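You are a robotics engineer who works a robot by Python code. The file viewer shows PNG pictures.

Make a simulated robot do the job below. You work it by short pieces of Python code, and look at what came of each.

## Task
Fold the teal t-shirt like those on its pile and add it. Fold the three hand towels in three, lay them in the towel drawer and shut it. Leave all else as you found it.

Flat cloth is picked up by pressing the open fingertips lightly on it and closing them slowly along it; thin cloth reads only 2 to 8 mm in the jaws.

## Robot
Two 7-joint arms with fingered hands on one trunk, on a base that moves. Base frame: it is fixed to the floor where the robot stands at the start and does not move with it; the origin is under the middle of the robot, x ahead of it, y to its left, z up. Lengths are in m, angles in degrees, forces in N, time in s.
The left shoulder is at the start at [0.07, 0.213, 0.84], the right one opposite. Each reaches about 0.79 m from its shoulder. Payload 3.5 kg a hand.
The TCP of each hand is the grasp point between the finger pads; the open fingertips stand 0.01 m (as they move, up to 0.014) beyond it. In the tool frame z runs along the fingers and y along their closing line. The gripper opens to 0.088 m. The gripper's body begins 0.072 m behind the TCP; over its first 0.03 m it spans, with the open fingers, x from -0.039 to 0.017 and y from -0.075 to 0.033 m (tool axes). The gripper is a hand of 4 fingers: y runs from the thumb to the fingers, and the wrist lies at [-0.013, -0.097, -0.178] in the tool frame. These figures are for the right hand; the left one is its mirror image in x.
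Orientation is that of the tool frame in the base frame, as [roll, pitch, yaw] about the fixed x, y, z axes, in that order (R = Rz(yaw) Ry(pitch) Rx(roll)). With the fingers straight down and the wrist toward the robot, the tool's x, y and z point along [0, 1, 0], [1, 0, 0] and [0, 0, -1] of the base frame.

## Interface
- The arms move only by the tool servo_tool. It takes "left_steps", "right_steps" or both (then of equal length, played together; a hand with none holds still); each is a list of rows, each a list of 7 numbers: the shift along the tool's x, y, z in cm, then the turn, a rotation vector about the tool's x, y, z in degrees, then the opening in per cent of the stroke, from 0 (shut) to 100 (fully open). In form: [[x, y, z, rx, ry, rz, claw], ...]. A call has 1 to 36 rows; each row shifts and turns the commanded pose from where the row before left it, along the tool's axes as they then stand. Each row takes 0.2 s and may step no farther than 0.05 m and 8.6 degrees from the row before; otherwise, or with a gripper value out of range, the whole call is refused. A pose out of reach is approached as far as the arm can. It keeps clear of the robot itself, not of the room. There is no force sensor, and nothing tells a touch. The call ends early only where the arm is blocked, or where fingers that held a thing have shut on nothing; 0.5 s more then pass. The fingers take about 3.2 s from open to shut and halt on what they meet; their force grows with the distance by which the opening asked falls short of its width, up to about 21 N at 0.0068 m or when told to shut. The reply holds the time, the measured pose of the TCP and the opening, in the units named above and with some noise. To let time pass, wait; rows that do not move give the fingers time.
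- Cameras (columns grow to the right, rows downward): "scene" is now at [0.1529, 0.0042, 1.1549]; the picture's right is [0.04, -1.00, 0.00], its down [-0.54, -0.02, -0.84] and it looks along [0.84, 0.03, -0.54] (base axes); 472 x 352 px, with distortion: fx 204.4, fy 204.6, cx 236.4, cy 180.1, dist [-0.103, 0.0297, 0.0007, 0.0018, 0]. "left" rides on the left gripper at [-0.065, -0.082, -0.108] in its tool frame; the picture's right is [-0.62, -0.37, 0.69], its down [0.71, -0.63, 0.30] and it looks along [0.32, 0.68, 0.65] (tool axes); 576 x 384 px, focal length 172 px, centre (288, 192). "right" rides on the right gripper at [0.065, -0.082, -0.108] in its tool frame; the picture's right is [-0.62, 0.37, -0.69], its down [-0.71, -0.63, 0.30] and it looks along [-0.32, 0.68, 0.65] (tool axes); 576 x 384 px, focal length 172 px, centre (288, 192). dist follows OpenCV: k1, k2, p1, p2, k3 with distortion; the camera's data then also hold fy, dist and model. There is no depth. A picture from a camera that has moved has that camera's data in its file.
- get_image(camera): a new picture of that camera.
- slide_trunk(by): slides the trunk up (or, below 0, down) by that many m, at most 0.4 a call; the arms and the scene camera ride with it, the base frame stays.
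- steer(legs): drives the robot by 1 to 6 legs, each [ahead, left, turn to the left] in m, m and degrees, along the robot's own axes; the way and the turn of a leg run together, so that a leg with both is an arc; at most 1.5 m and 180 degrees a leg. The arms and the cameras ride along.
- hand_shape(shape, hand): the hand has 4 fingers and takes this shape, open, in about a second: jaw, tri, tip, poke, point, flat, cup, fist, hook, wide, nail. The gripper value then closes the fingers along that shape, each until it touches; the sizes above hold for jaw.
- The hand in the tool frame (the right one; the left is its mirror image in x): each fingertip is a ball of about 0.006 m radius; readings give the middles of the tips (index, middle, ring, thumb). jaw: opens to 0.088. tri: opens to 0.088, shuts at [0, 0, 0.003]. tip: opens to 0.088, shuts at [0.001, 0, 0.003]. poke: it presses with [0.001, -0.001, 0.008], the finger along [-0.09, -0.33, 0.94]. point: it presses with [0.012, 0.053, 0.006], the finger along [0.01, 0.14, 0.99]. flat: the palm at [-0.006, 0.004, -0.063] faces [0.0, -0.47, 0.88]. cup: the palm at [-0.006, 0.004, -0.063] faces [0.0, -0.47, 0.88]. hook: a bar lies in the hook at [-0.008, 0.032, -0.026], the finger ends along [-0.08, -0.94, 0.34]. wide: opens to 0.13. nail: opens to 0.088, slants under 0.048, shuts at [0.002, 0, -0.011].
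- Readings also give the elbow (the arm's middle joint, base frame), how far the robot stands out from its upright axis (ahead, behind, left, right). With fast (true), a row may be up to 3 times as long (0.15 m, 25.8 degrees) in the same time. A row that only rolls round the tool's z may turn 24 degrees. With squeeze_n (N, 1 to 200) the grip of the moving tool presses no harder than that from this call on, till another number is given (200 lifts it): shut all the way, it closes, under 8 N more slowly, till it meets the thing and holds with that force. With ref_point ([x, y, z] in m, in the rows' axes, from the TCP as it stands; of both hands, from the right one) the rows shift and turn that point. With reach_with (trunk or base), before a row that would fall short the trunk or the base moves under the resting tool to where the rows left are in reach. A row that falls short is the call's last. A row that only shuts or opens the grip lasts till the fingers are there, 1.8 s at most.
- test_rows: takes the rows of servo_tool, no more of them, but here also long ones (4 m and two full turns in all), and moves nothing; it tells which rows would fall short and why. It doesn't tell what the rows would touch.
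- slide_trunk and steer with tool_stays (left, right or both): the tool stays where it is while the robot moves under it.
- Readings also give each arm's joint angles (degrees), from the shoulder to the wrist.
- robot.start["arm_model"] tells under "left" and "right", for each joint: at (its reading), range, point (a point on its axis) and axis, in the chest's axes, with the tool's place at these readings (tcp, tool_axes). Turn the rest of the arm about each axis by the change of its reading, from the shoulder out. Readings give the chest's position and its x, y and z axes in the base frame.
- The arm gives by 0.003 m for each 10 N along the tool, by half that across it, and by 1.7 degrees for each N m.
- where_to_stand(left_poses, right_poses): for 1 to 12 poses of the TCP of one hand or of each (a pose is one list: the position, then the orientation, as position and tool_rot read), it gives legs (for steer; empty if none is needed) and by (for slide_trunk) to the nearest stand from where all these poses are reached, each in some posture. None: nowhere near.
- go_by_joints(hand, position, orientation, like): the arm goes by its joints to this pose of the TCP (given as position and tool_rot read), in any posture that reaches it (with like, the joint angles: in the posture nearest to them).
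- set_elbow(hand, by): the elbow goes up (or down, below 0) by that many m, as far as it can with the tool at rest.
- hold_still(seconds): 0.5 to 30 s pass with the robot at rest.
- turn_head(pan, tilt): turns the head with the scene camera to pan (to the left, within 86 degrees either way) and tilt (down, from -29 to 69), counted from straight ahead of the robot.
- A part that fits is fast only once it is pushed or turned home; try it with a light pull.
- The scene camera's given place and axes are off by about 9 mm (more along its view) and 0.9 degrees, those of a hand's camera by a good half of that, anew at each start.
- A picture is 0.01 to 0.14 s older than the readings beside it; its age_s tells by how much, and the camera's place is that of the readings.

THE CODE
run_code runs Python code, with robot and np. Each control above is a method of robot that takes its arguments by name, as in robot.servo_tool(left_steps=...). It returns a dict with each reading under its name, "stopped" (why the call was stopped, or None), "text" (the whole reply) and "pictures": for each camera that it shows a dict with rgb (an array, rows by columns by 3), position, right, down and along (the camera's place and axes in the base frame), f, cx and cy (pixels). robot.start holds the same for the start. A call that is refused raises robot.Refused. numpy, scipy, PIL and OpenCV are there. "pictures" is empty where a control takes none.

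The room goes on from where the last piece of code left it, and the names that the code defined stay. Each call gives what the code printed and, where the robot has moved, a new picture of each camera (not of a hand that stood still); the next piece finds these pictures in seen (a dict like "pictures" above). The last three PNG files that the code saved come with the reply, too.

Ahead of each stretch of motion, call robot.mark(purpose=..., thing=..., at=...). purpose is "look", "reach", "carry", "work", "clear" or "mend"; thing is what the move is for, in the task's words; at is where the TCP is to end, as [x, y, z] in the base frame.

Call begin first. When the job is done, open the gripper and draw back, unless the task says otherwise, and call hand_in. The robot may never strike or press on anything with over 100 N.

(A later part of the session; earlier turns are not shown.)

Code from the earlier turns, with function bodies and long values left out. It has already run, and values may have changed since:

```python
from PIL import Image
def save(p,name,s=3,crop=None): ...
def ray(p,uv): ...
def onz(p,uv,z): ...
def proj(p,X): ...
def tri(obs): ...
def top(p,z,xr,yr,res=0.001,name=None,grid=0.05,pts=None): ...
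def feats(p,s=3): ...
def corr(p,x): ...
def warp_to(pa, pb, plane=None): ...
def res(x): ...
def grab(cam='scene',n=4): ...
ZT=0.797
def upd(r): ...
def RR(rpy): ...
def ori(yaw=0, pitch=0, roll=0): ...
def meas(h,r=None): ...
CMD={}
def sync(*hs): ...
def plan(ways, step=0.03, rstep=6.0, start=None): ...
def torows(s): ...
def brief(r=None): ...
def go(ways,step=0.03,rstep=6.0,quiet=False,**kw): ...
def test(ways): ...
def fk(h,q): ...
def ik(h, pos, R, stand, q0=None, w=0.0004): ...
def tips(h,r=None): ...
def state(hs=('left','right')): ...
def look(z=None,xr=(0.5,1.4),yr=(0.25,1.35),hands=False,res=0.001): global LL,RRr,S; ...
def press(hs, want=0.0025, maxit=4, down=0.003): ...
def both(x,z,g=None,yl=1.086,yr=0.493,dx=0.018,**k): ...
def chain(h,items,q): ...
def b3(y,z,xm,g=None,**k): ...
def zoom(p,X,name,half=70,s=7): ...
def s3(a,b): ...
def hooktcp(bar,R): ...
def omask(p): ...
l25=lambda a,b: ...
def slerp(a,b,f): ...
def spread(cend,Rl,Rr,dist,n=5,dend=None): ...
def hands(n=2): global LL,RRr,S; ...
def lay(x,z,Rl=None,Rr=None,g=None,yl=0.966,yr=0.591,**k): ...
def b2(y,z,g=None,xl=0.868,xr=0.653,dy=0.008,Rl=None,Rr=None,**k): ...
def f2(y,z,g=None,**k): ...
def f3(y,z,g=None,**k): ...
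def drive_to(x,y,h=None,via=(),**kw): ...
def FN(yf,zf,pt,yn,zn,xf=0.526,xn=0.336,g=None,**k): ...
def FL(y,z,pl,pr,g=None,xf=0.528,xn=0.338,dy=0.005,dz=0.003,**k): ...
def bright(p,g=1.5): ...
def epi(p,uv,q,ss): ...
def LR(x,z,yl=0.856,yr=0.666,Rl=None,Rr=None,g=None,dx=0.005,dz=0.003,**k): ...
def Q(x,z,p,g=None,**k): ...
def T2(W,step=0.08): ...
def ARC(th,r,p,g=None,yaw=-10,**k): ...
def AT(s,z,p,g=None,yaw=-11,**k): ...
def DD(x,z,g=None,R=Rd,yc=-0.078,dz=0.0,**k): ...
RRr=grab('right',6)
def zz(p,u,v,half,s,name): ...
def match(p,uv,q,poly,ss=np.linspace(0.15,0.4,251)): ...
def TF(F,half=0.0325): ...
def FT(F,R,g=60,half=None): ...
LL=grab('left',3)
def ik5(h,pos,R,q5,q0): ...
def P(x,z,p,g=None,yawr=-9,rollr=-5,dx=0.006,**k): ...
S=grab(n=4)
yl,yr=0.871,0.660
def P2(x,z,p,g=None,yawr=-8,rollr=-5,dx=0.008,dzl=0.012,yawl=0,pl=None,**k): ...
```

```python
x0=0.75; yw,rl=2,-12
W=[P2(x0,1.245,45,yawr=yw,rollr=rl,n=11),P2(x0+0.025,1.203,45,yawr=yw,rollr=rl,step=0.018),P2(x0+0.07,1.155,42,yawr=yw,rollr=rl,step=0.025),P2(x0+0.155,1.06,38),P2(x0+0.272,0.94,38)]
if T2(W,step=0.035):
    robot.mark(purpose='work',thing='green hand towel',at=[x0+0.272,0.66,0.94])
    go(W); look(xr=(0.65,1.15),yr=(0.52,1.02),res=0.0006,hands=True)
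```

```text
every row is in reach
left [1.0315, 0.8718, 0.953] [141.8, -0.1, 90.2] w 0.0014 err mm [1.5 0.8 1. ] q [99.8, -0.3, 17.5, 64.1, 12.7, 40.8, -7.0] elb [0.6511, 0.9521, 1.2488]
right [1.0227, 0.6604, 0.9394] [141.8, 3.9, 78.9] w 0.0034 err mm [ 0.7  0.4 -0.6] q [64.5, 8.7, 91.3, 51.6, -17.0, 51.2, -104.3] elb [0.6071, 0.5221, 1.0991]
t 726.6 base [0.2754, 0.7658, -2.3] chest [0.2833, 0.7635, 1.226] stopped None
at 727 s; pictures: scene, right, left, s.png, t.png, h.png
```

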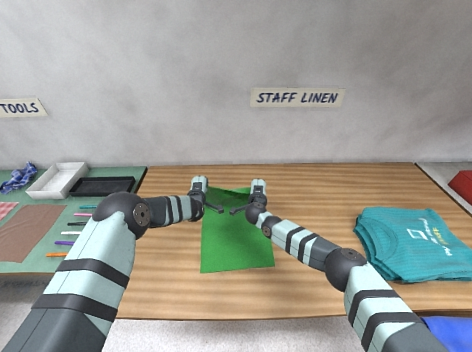

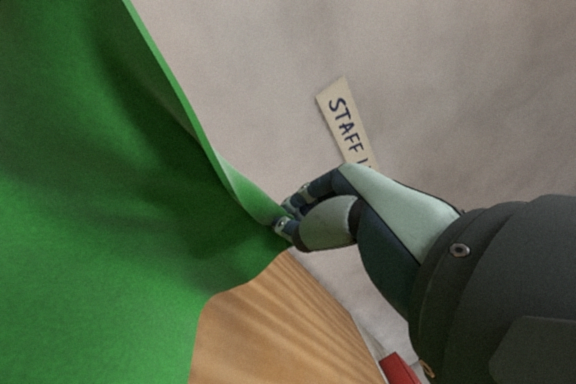

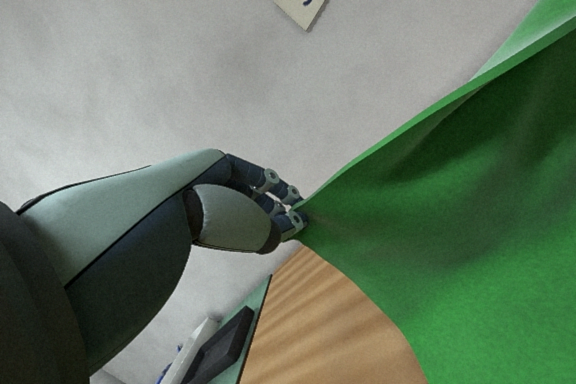

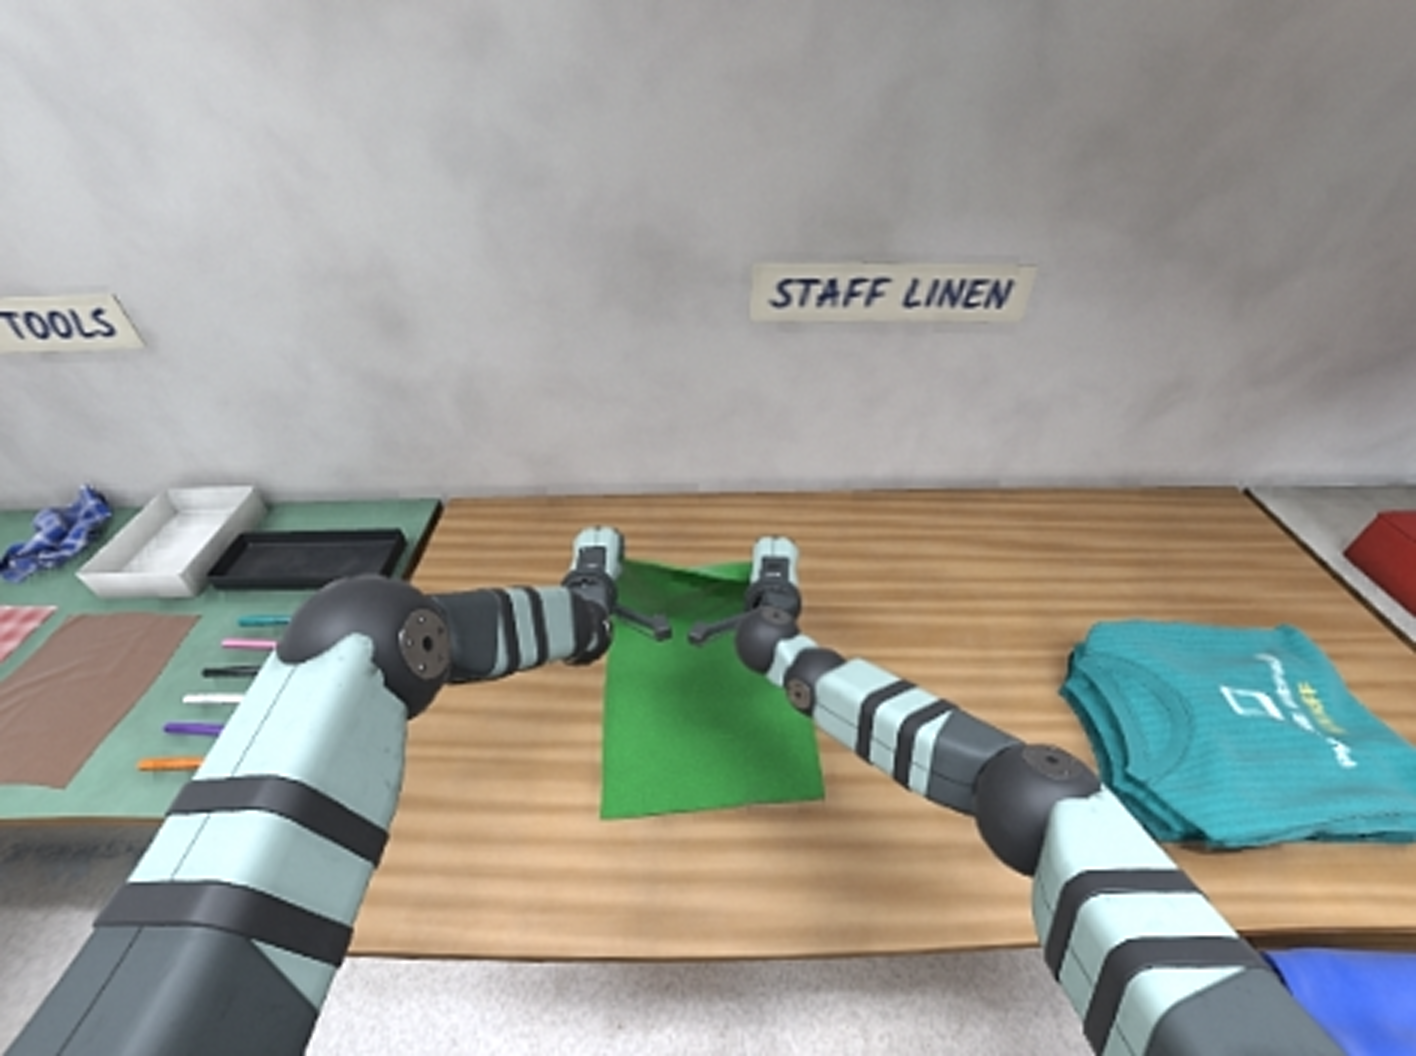

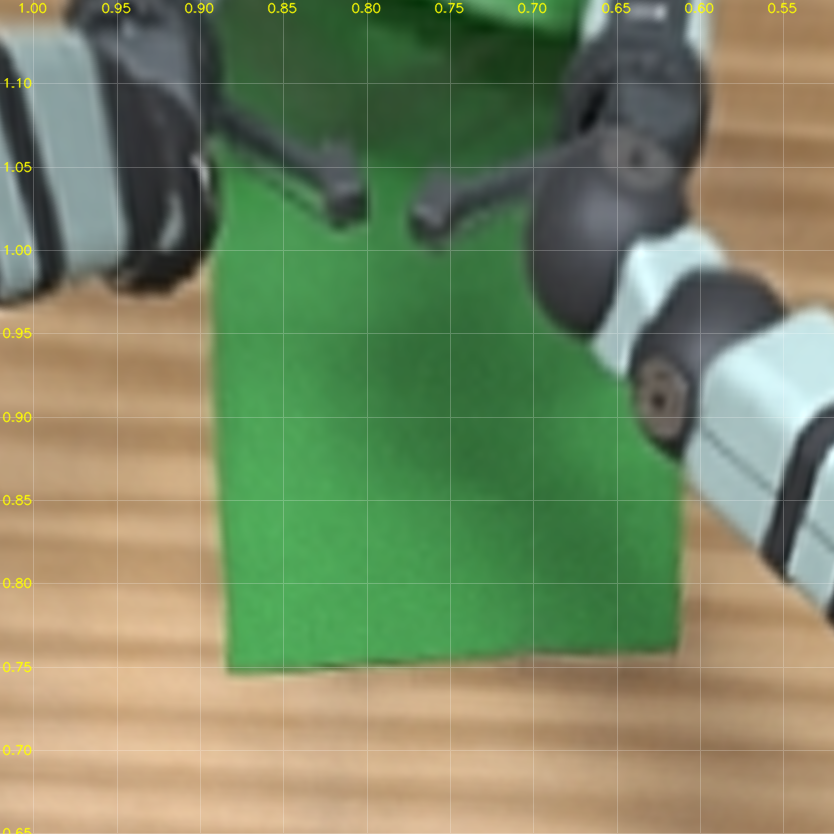

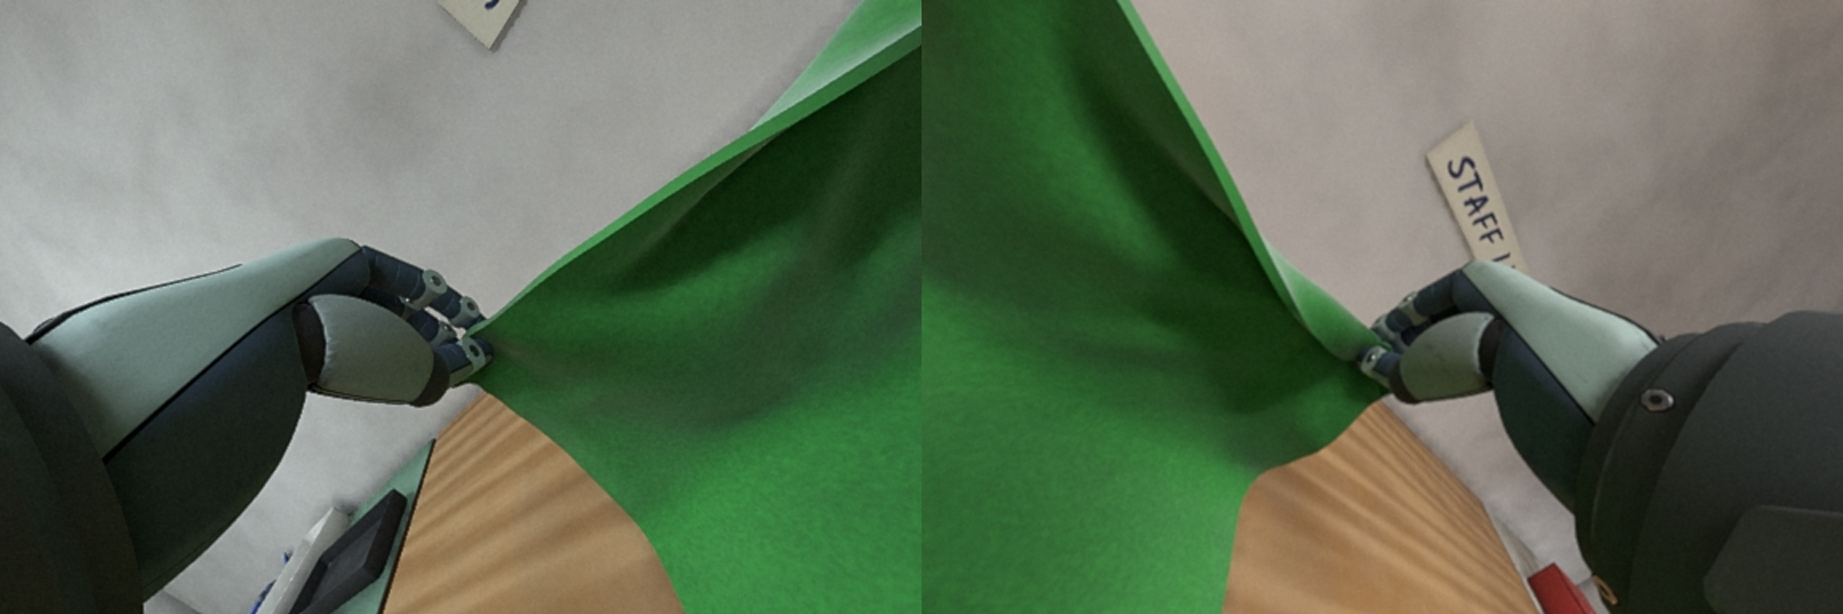

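```python
robot.mark(purpose='work',thing='green hand towel',at=[0.945,0.648,0.826])
W=[dict(left=([0.995,0.868,0.915],ori(1,36,0)),right=([1.003,0.655,0.905],ori(-6,32,-3)),step=0.02),
   dict(left=([0.945,0.863,0.858],ori(2,36,0)),right=([0.965,0.650,0.855],ori(-2,22,0)),step=0.02),
   dict(left=([0.918,0.860,0.826],ori(2,38,0)),right=([0.945,0.648,0.823],ori(0,12,0)),step=0.012)]
if T2(W,step=0.02):
    go(W); state(['left','right']); look(z=ZT+0.008,xr=(0.65,1.15),yr=(0.52,1.02),res=0.0006,hands=True)
```

```text
every row is in reach
left [0.9187, 0.8606, 0.827] [141.9, -0.1, 92.0] w 0.0014 err mm [0.7 0.6 1. ] q [85.7, -0.9, 21.4, 74.4, 20.4, 65.0, -1.4] elb [0.6471, 0.9471, 1.178]
right [0.9439, 0.6491, 0.8226] [168.0, -0.5, 89.9] w 0.0036 err mm [-1.1  1.1 -0.4] q [53.9, 17.4, 110.1, 59.9, 14.9, 42.3, -100.0] elb [0.5768, 0.4771, 1.0639]
t 729.7 base [0.2754, 0.7658, -2.3] chest [0.2827, 0.763, 1.226] stopped None
left cmd z 0.8260 err [0.7 0.6 1. ] rot [-0.1  0.1  0.1] tipz [0.8287 0.8288 0.8285 0.8246] w 0.0014
right cmd z 0.8230 err [-1.1  1.1 -0.4] rot [-0.   0.5  0.2] tipz [0.8206 0.8216 0.8227 0.823 ] w 0.0036
at 730 s; pictures: scene, right, left, s.png, t.png, h.png
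```

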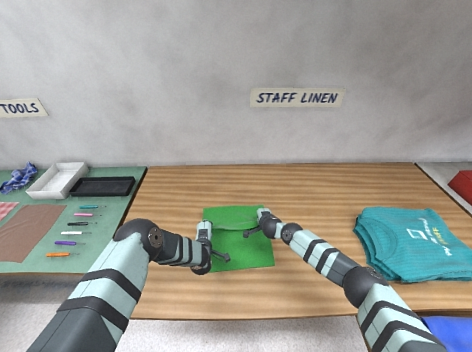

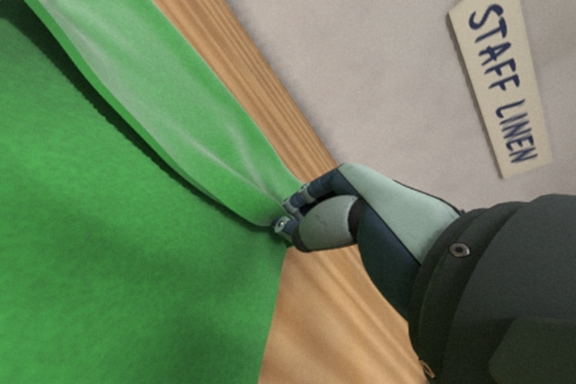

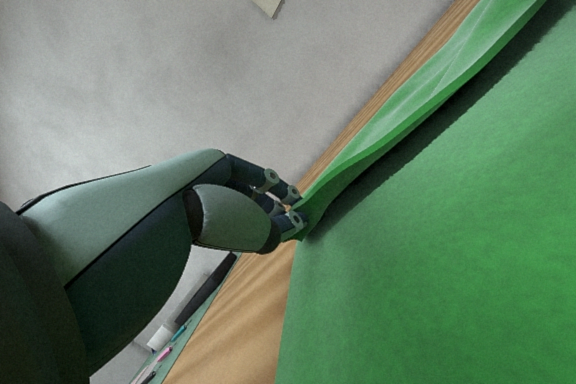

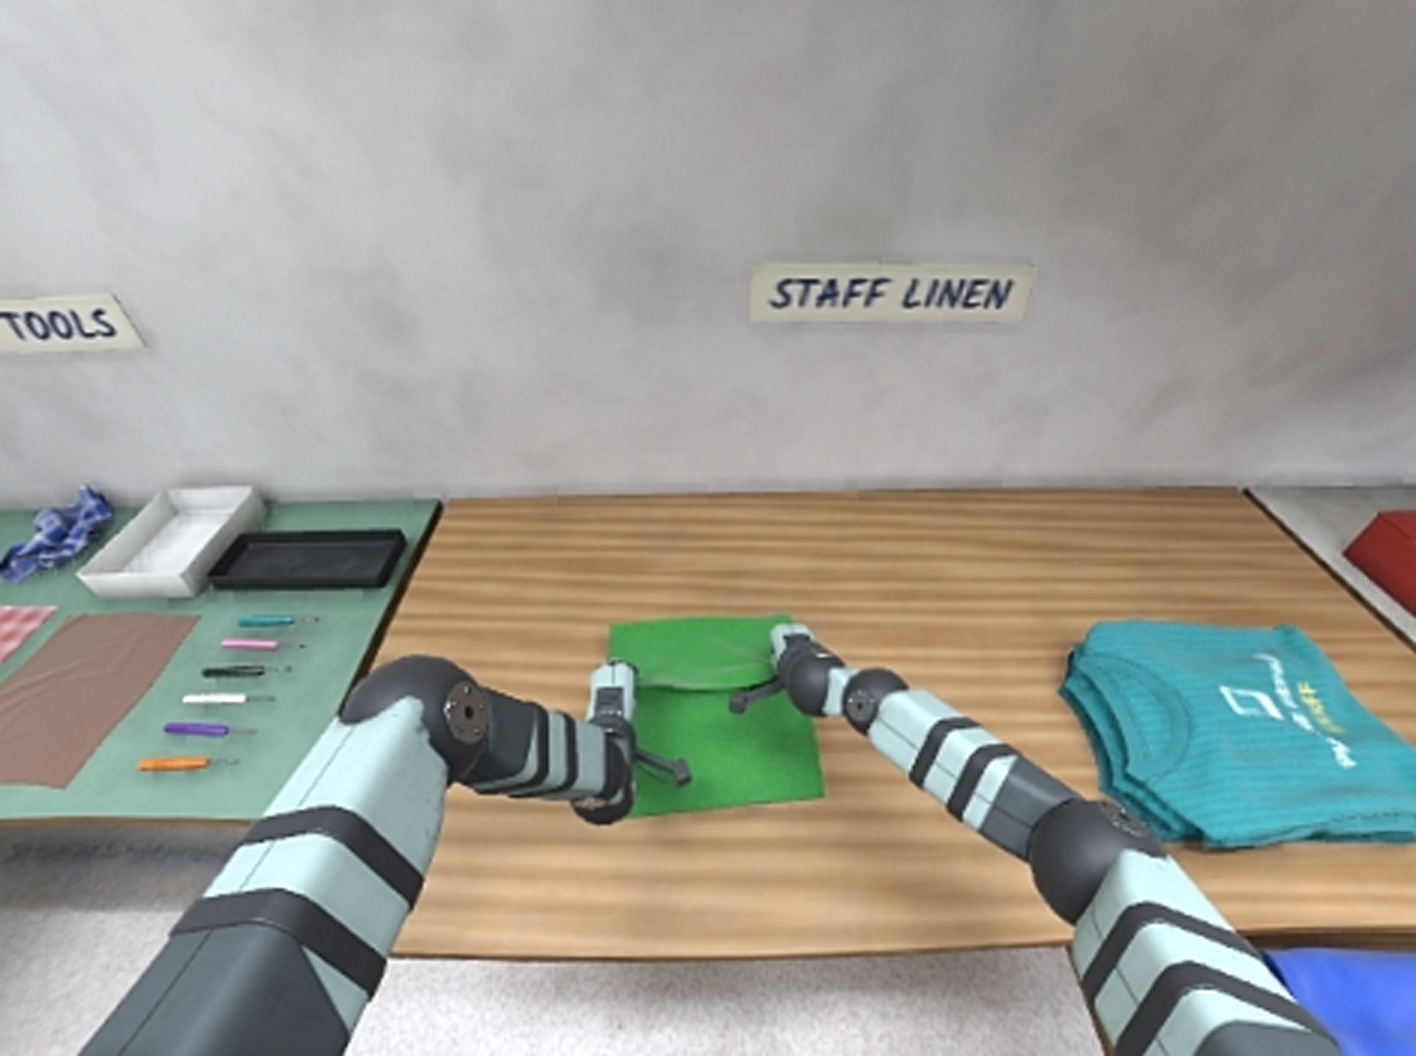

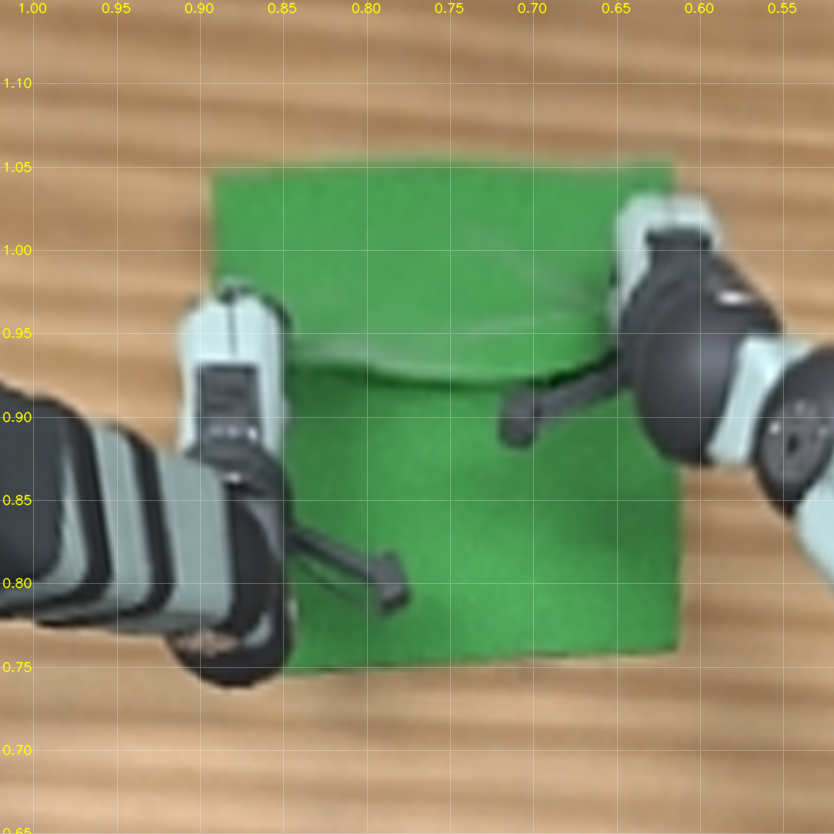

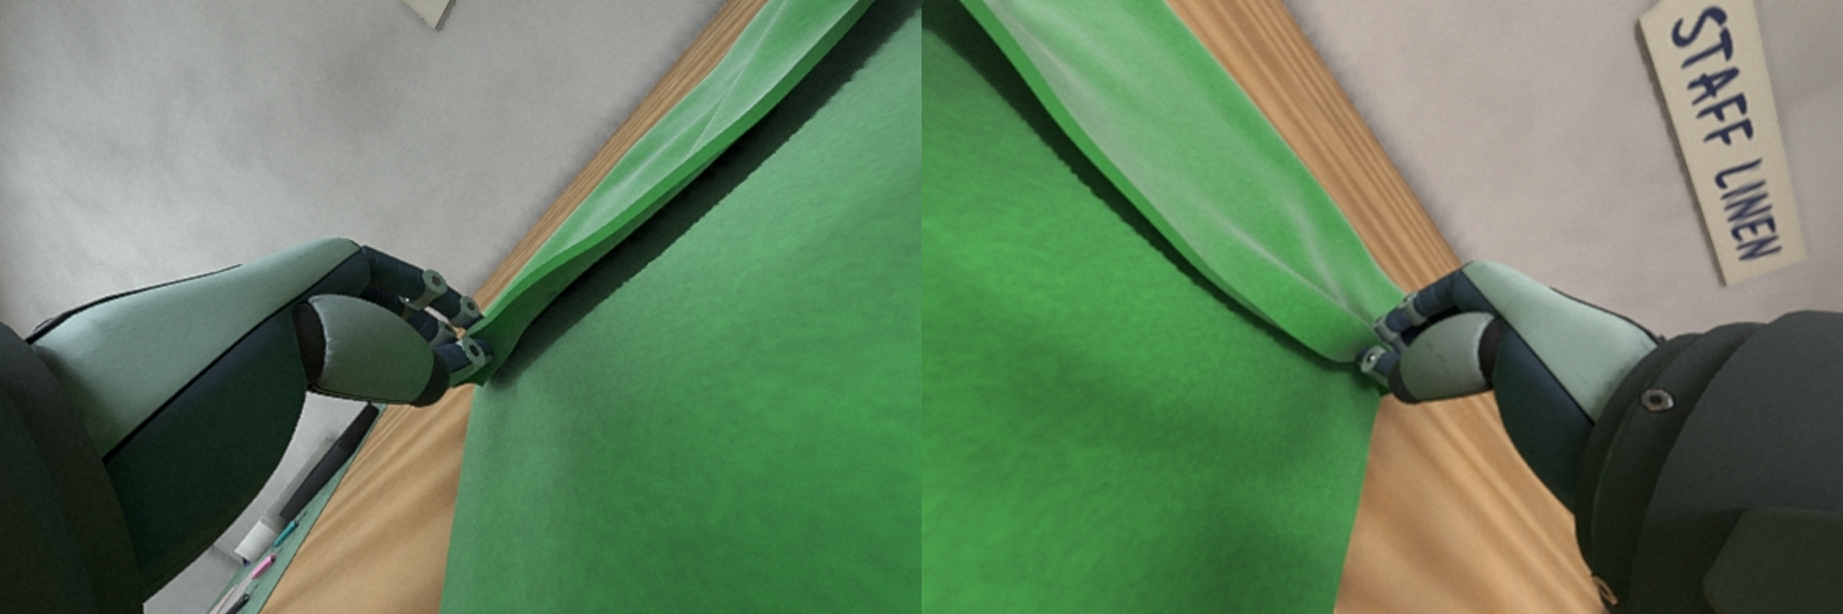

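```python
W=[dict(left=([0.906,0.860,0.823],ori(2,36,0)),right=([0.933,0.648,0.820],ori(0,10,0)),step=0.006),
   dict(left=([0.897,0.860,0.826],ori(2,30,0),30),right=([0.926,0.648,0.822],ori(0,6,0),30),n=5),
   dict(left=([0.875,0.860,0.835],ori(2,20,0),40),right=([0.90,0.647,0.835],ori(0,3,0),40),n=3)]
W2=[dict(left=([0.82,0.859,0.86],ori(2,6,0),55),right=([0.83,0.643,0.86],ori(1,0,-2),55)),dict(left=([0.768,0.857,0.845],ori(2.5,0,0),60),right=([0.778,0.640,0.845],ori(1,0,0),60))]
if T2(W+W2+[dict(left=([0.768,0.857,0.806],),right=([0.778,0.64,0.808],))],step=0.02):
    go(W,quiet=True)
    robot.mark(purpose='reach',thing='green hand towel',at=[0.778,0.64,0.81])
    go(W2); look(z=ZT+0.008,xr=(0.65,1.15),yr=(0.52,1.02),res=0.0006,hands=True)
    Image.fromarray(np.hstack([top(LL,ZT+0.004,(0.68,1.1),(0.58,0.98),res=0.0006),top(RRr,ZT+0.004,(0.68,1.1),(0.55,0.95),res=0.0006)])).save('a.png')
```

```text
every row is in reach
left [0.7687, 0.8575, 0.846] [-180.0, -0.2, 92.8] w 0.0529 err mm [0.7 0.5 1. ] q [103.7, 10.0, 36.6, 107.8, 42.3, 37.5, 7.3] elb [0.648, 0.9959, 1.2729]
right [0.7782, 0.6407, 0.8446] [-179.7, 0.0, 91.0] w 0.0524 err mm [ 0.2  0.7 -0.4] q [43.4, 31.4, 123.3, 100.9, 59.9, 62.9, -65.4] elb [0.5278, 0.408, 1.0449]
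t 734.5 base [0.2754, 0.7658, -2.3] chest [0.2822, 0.7629, 1.2261] stopped None
at 735 s; pictures: scene, right, left, t.png, h.png, a.png
```

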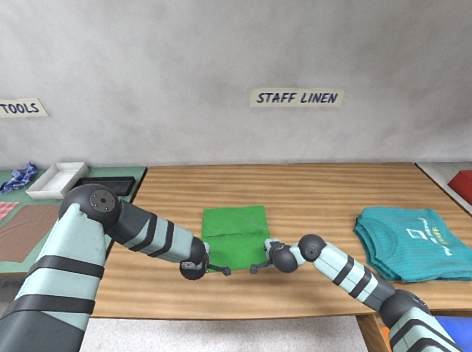

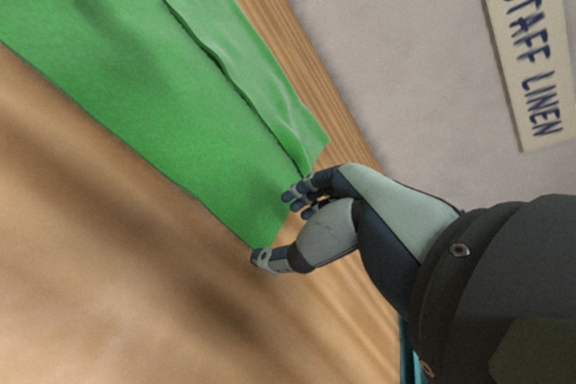

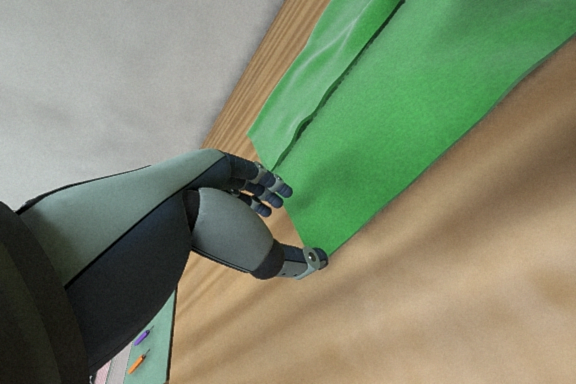

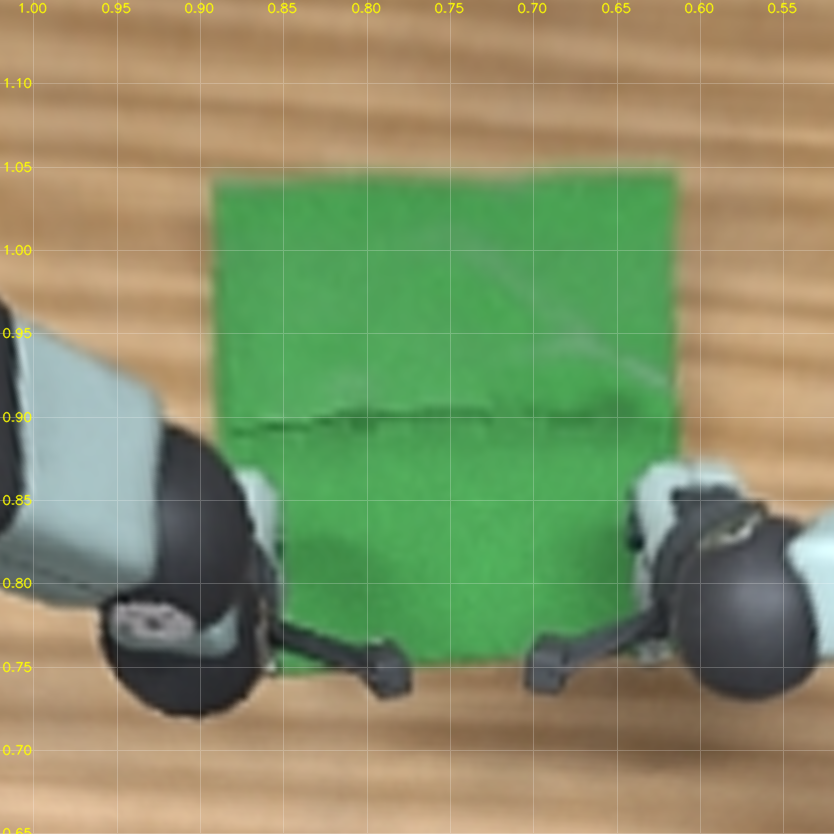

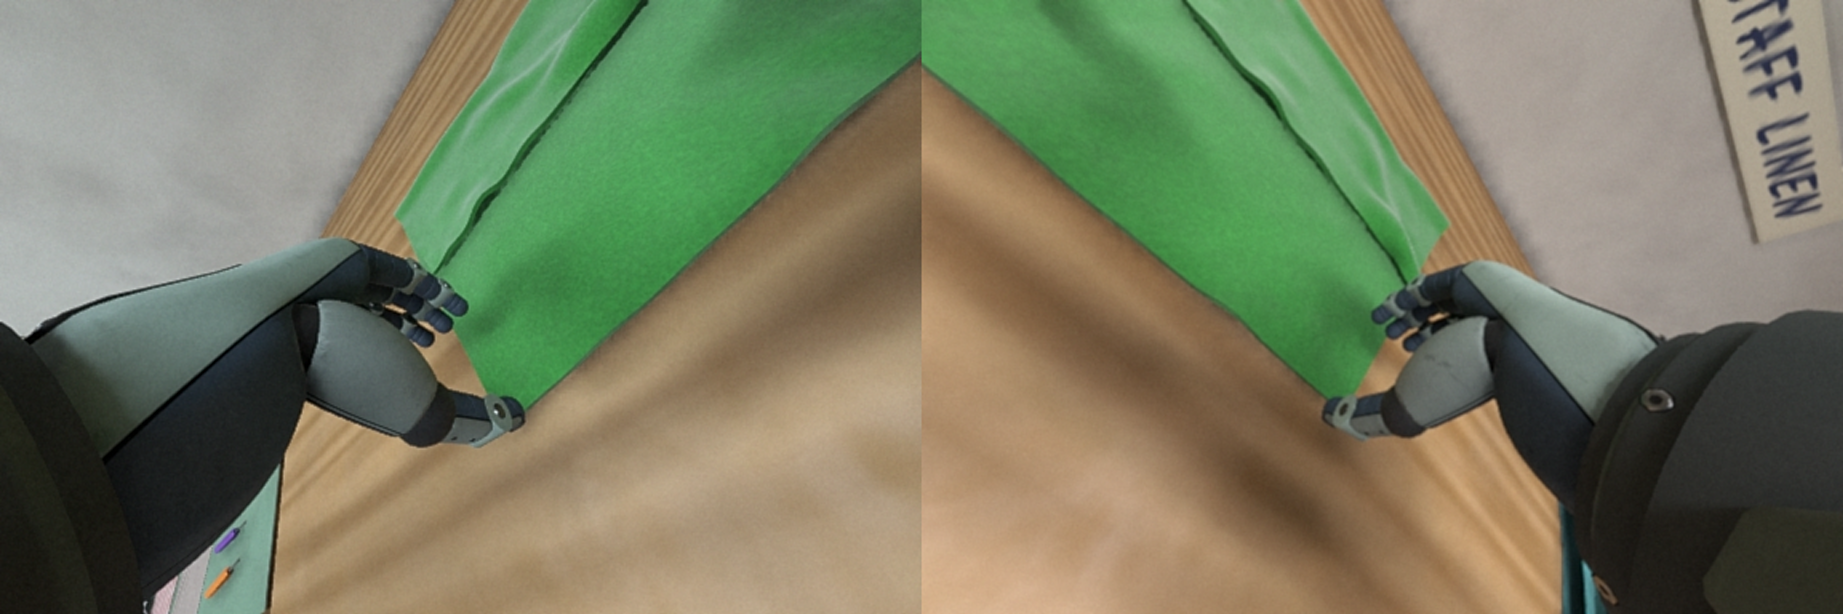

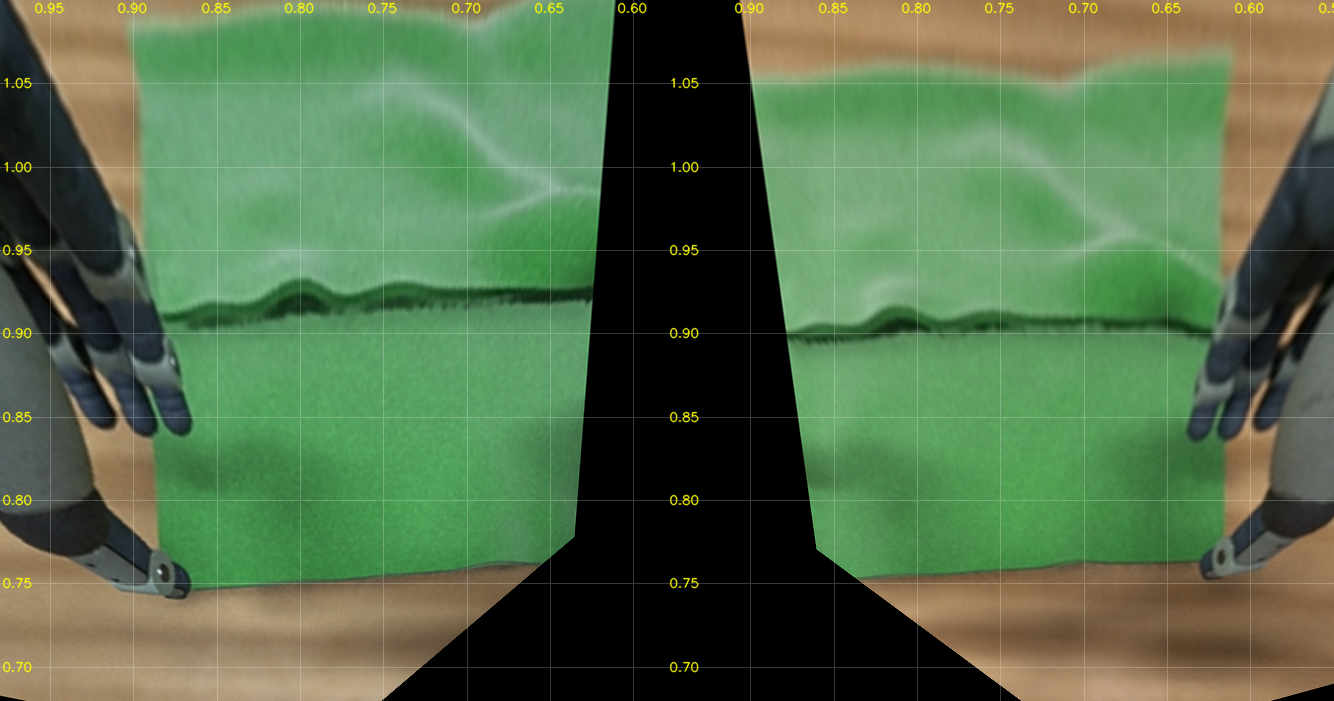

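```python
r=upd(robot.steer(legs=[[0.085,0,0]],tool_stays='both')); brief(); sync()
Rl5,Rr5=ori(2.5,0,0),ori(1,0,0)
W=[dict(left=([0.766,0.857,0.817],Rl5,60),right=([0.781,0.642,0.819],Rr5,60),step=0.02),dict(left=([0.766,0.857,0.8075],),right=([0.781,0.642,0.8085],),step=0.005)]
if T2(W):
    go(W,quiet=True); state(['left','right']); hands(2)
    Image.fromarray(np.hstack([top(LL,ZT+0.004,(0.68,0.9),(0.72,0.94),res=0.0004),top(RRr,ZT+0.004,(0.68,0.9),(0.56,0.78),res=0.0004)])).save('a.png')
```

```text
left [0.7683, 0.857, 0.8462] [-180.0, -0.2, 92.7] w 0.0529 err mm [0.3 0.  1.2] q [101.7, 5.0, 38.1, 123.5, 58.8, 48.3, 31.3] elb [0.7348, 0.9669, 1.2642]
right [0.7777, 0.6396, 0.8446] [-179.6, -0.1, 91.0] w 0.0524 err mm [-0.3 -0.4 -0.4] q [33.0, 30.7, 129.7, 117.0, 85.0, 72.9, -42.2] elb [0.5789, 0.407, 1.0141]
t 737.2 base [0.3627, 0.7601, -2.2] chest [0.3664, 0.7595, 1.2263] stopped None
every row is in reach
left cmd z 0.8075 err [0.3 0.  2.3] rot [-0.4  0.2 -0.2] tipz [0.8075 0.8065 0.8097 0.8061] w 0.0529
right cmd z 0.8085 err [-0.3 -0.1  3. ] rot [-0.5 -0.   0.1] tipz [0.8073 0.8091 0.8119 0.8098] w 0.0524
at 739 s; pictures: scene, right, left, s.png, h.png, a.png
```

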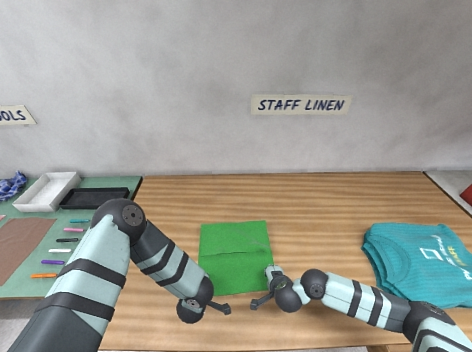

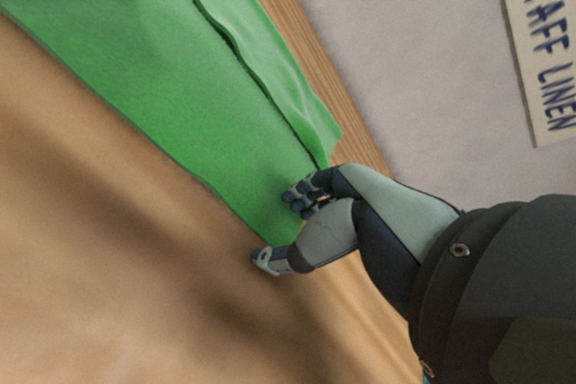

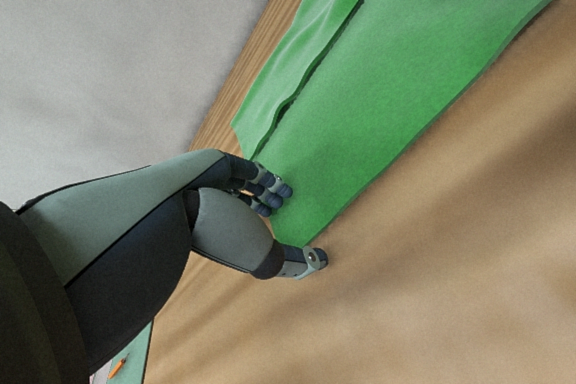

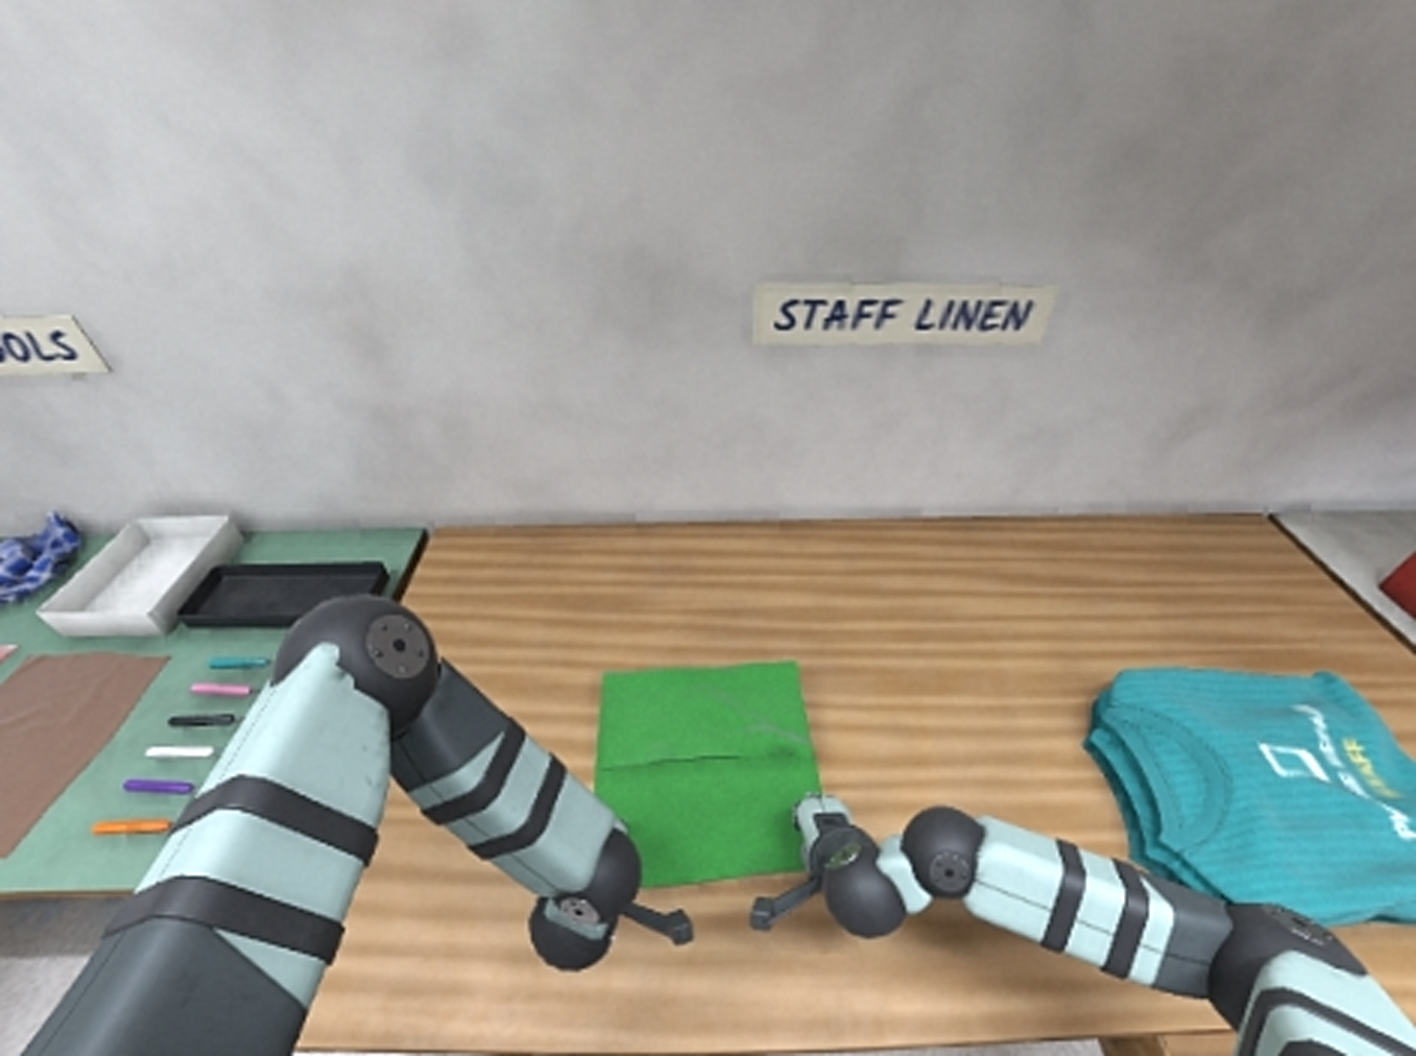

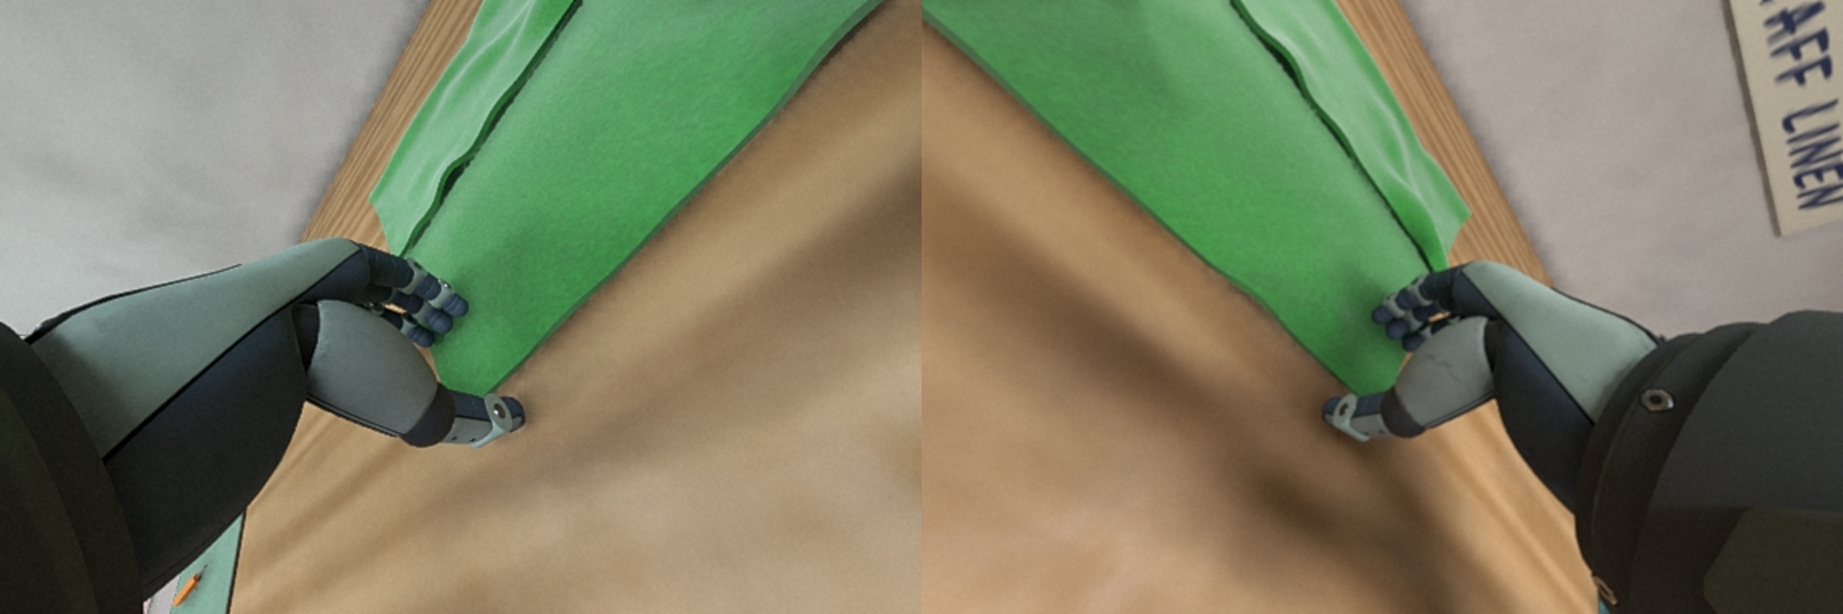

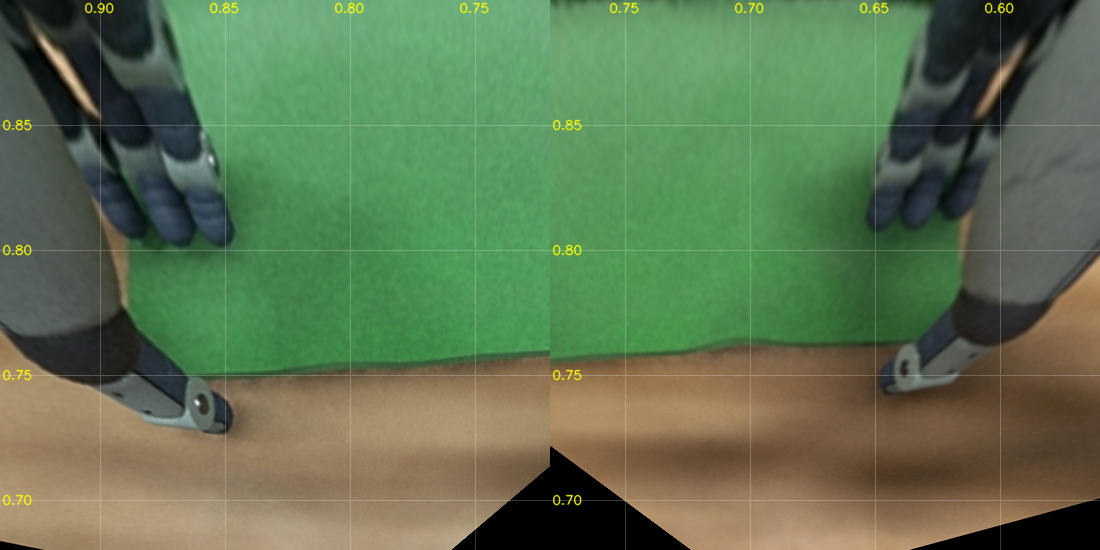

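```python
go([dict(left=(CMD['left'][0]+[0,0,0.0003],None,0),right=(CMD['right'][0]+[0,0,0.001],None,0),n=12),dict(left=(None,None,0),right=(None,None,0),n=2)],quiet=True)
state(['left','right']); look(z=ZT+0.008,xr=(0.65,1.15),yr=(0.52,1.02),res=0.0006,hands=True); brief()
```

```text
left cmd z 0.8078 err [1.  0.1 1.8] rot [-0.4  0.1 -0.2] tipz [0.8066 0.8084 0.8096 0.8091] w 0.0095
right cmd z 0.8095 err [0.  0.2 1.9] rot [-0.3  0.  -0. ] tipz [0.8095 0.81   0.8114 0.8111] w 0.0076
left [0.767, 0.8571, 0.8096] [179.6, -0.1, 92.7] w 0.0095 err mm [1.  0.1 1.8] q [95.6, 4.0, 35.1, 117.7, 54.3, 51.9, 27.5] elb [0.737, 0.9631, 1.2309]
right [0.781, 0.6422, 0.8114] [179.7, 0.0, 91.0] w 0.0076 err mm [0.  0.2 1.9] q [40.8, 39.0, 107.9, 114.5, 47.4, 69.6, -60.9] elb [0.5859, 0.3741, 1.0449]
t 742.8 base [0.3627, 0.7601, -2.2] chest [0.3653, 0.7597, 1.226] stopped None
at 743 s; pictures: scene, right, left, s.png, t.png, h.png
```

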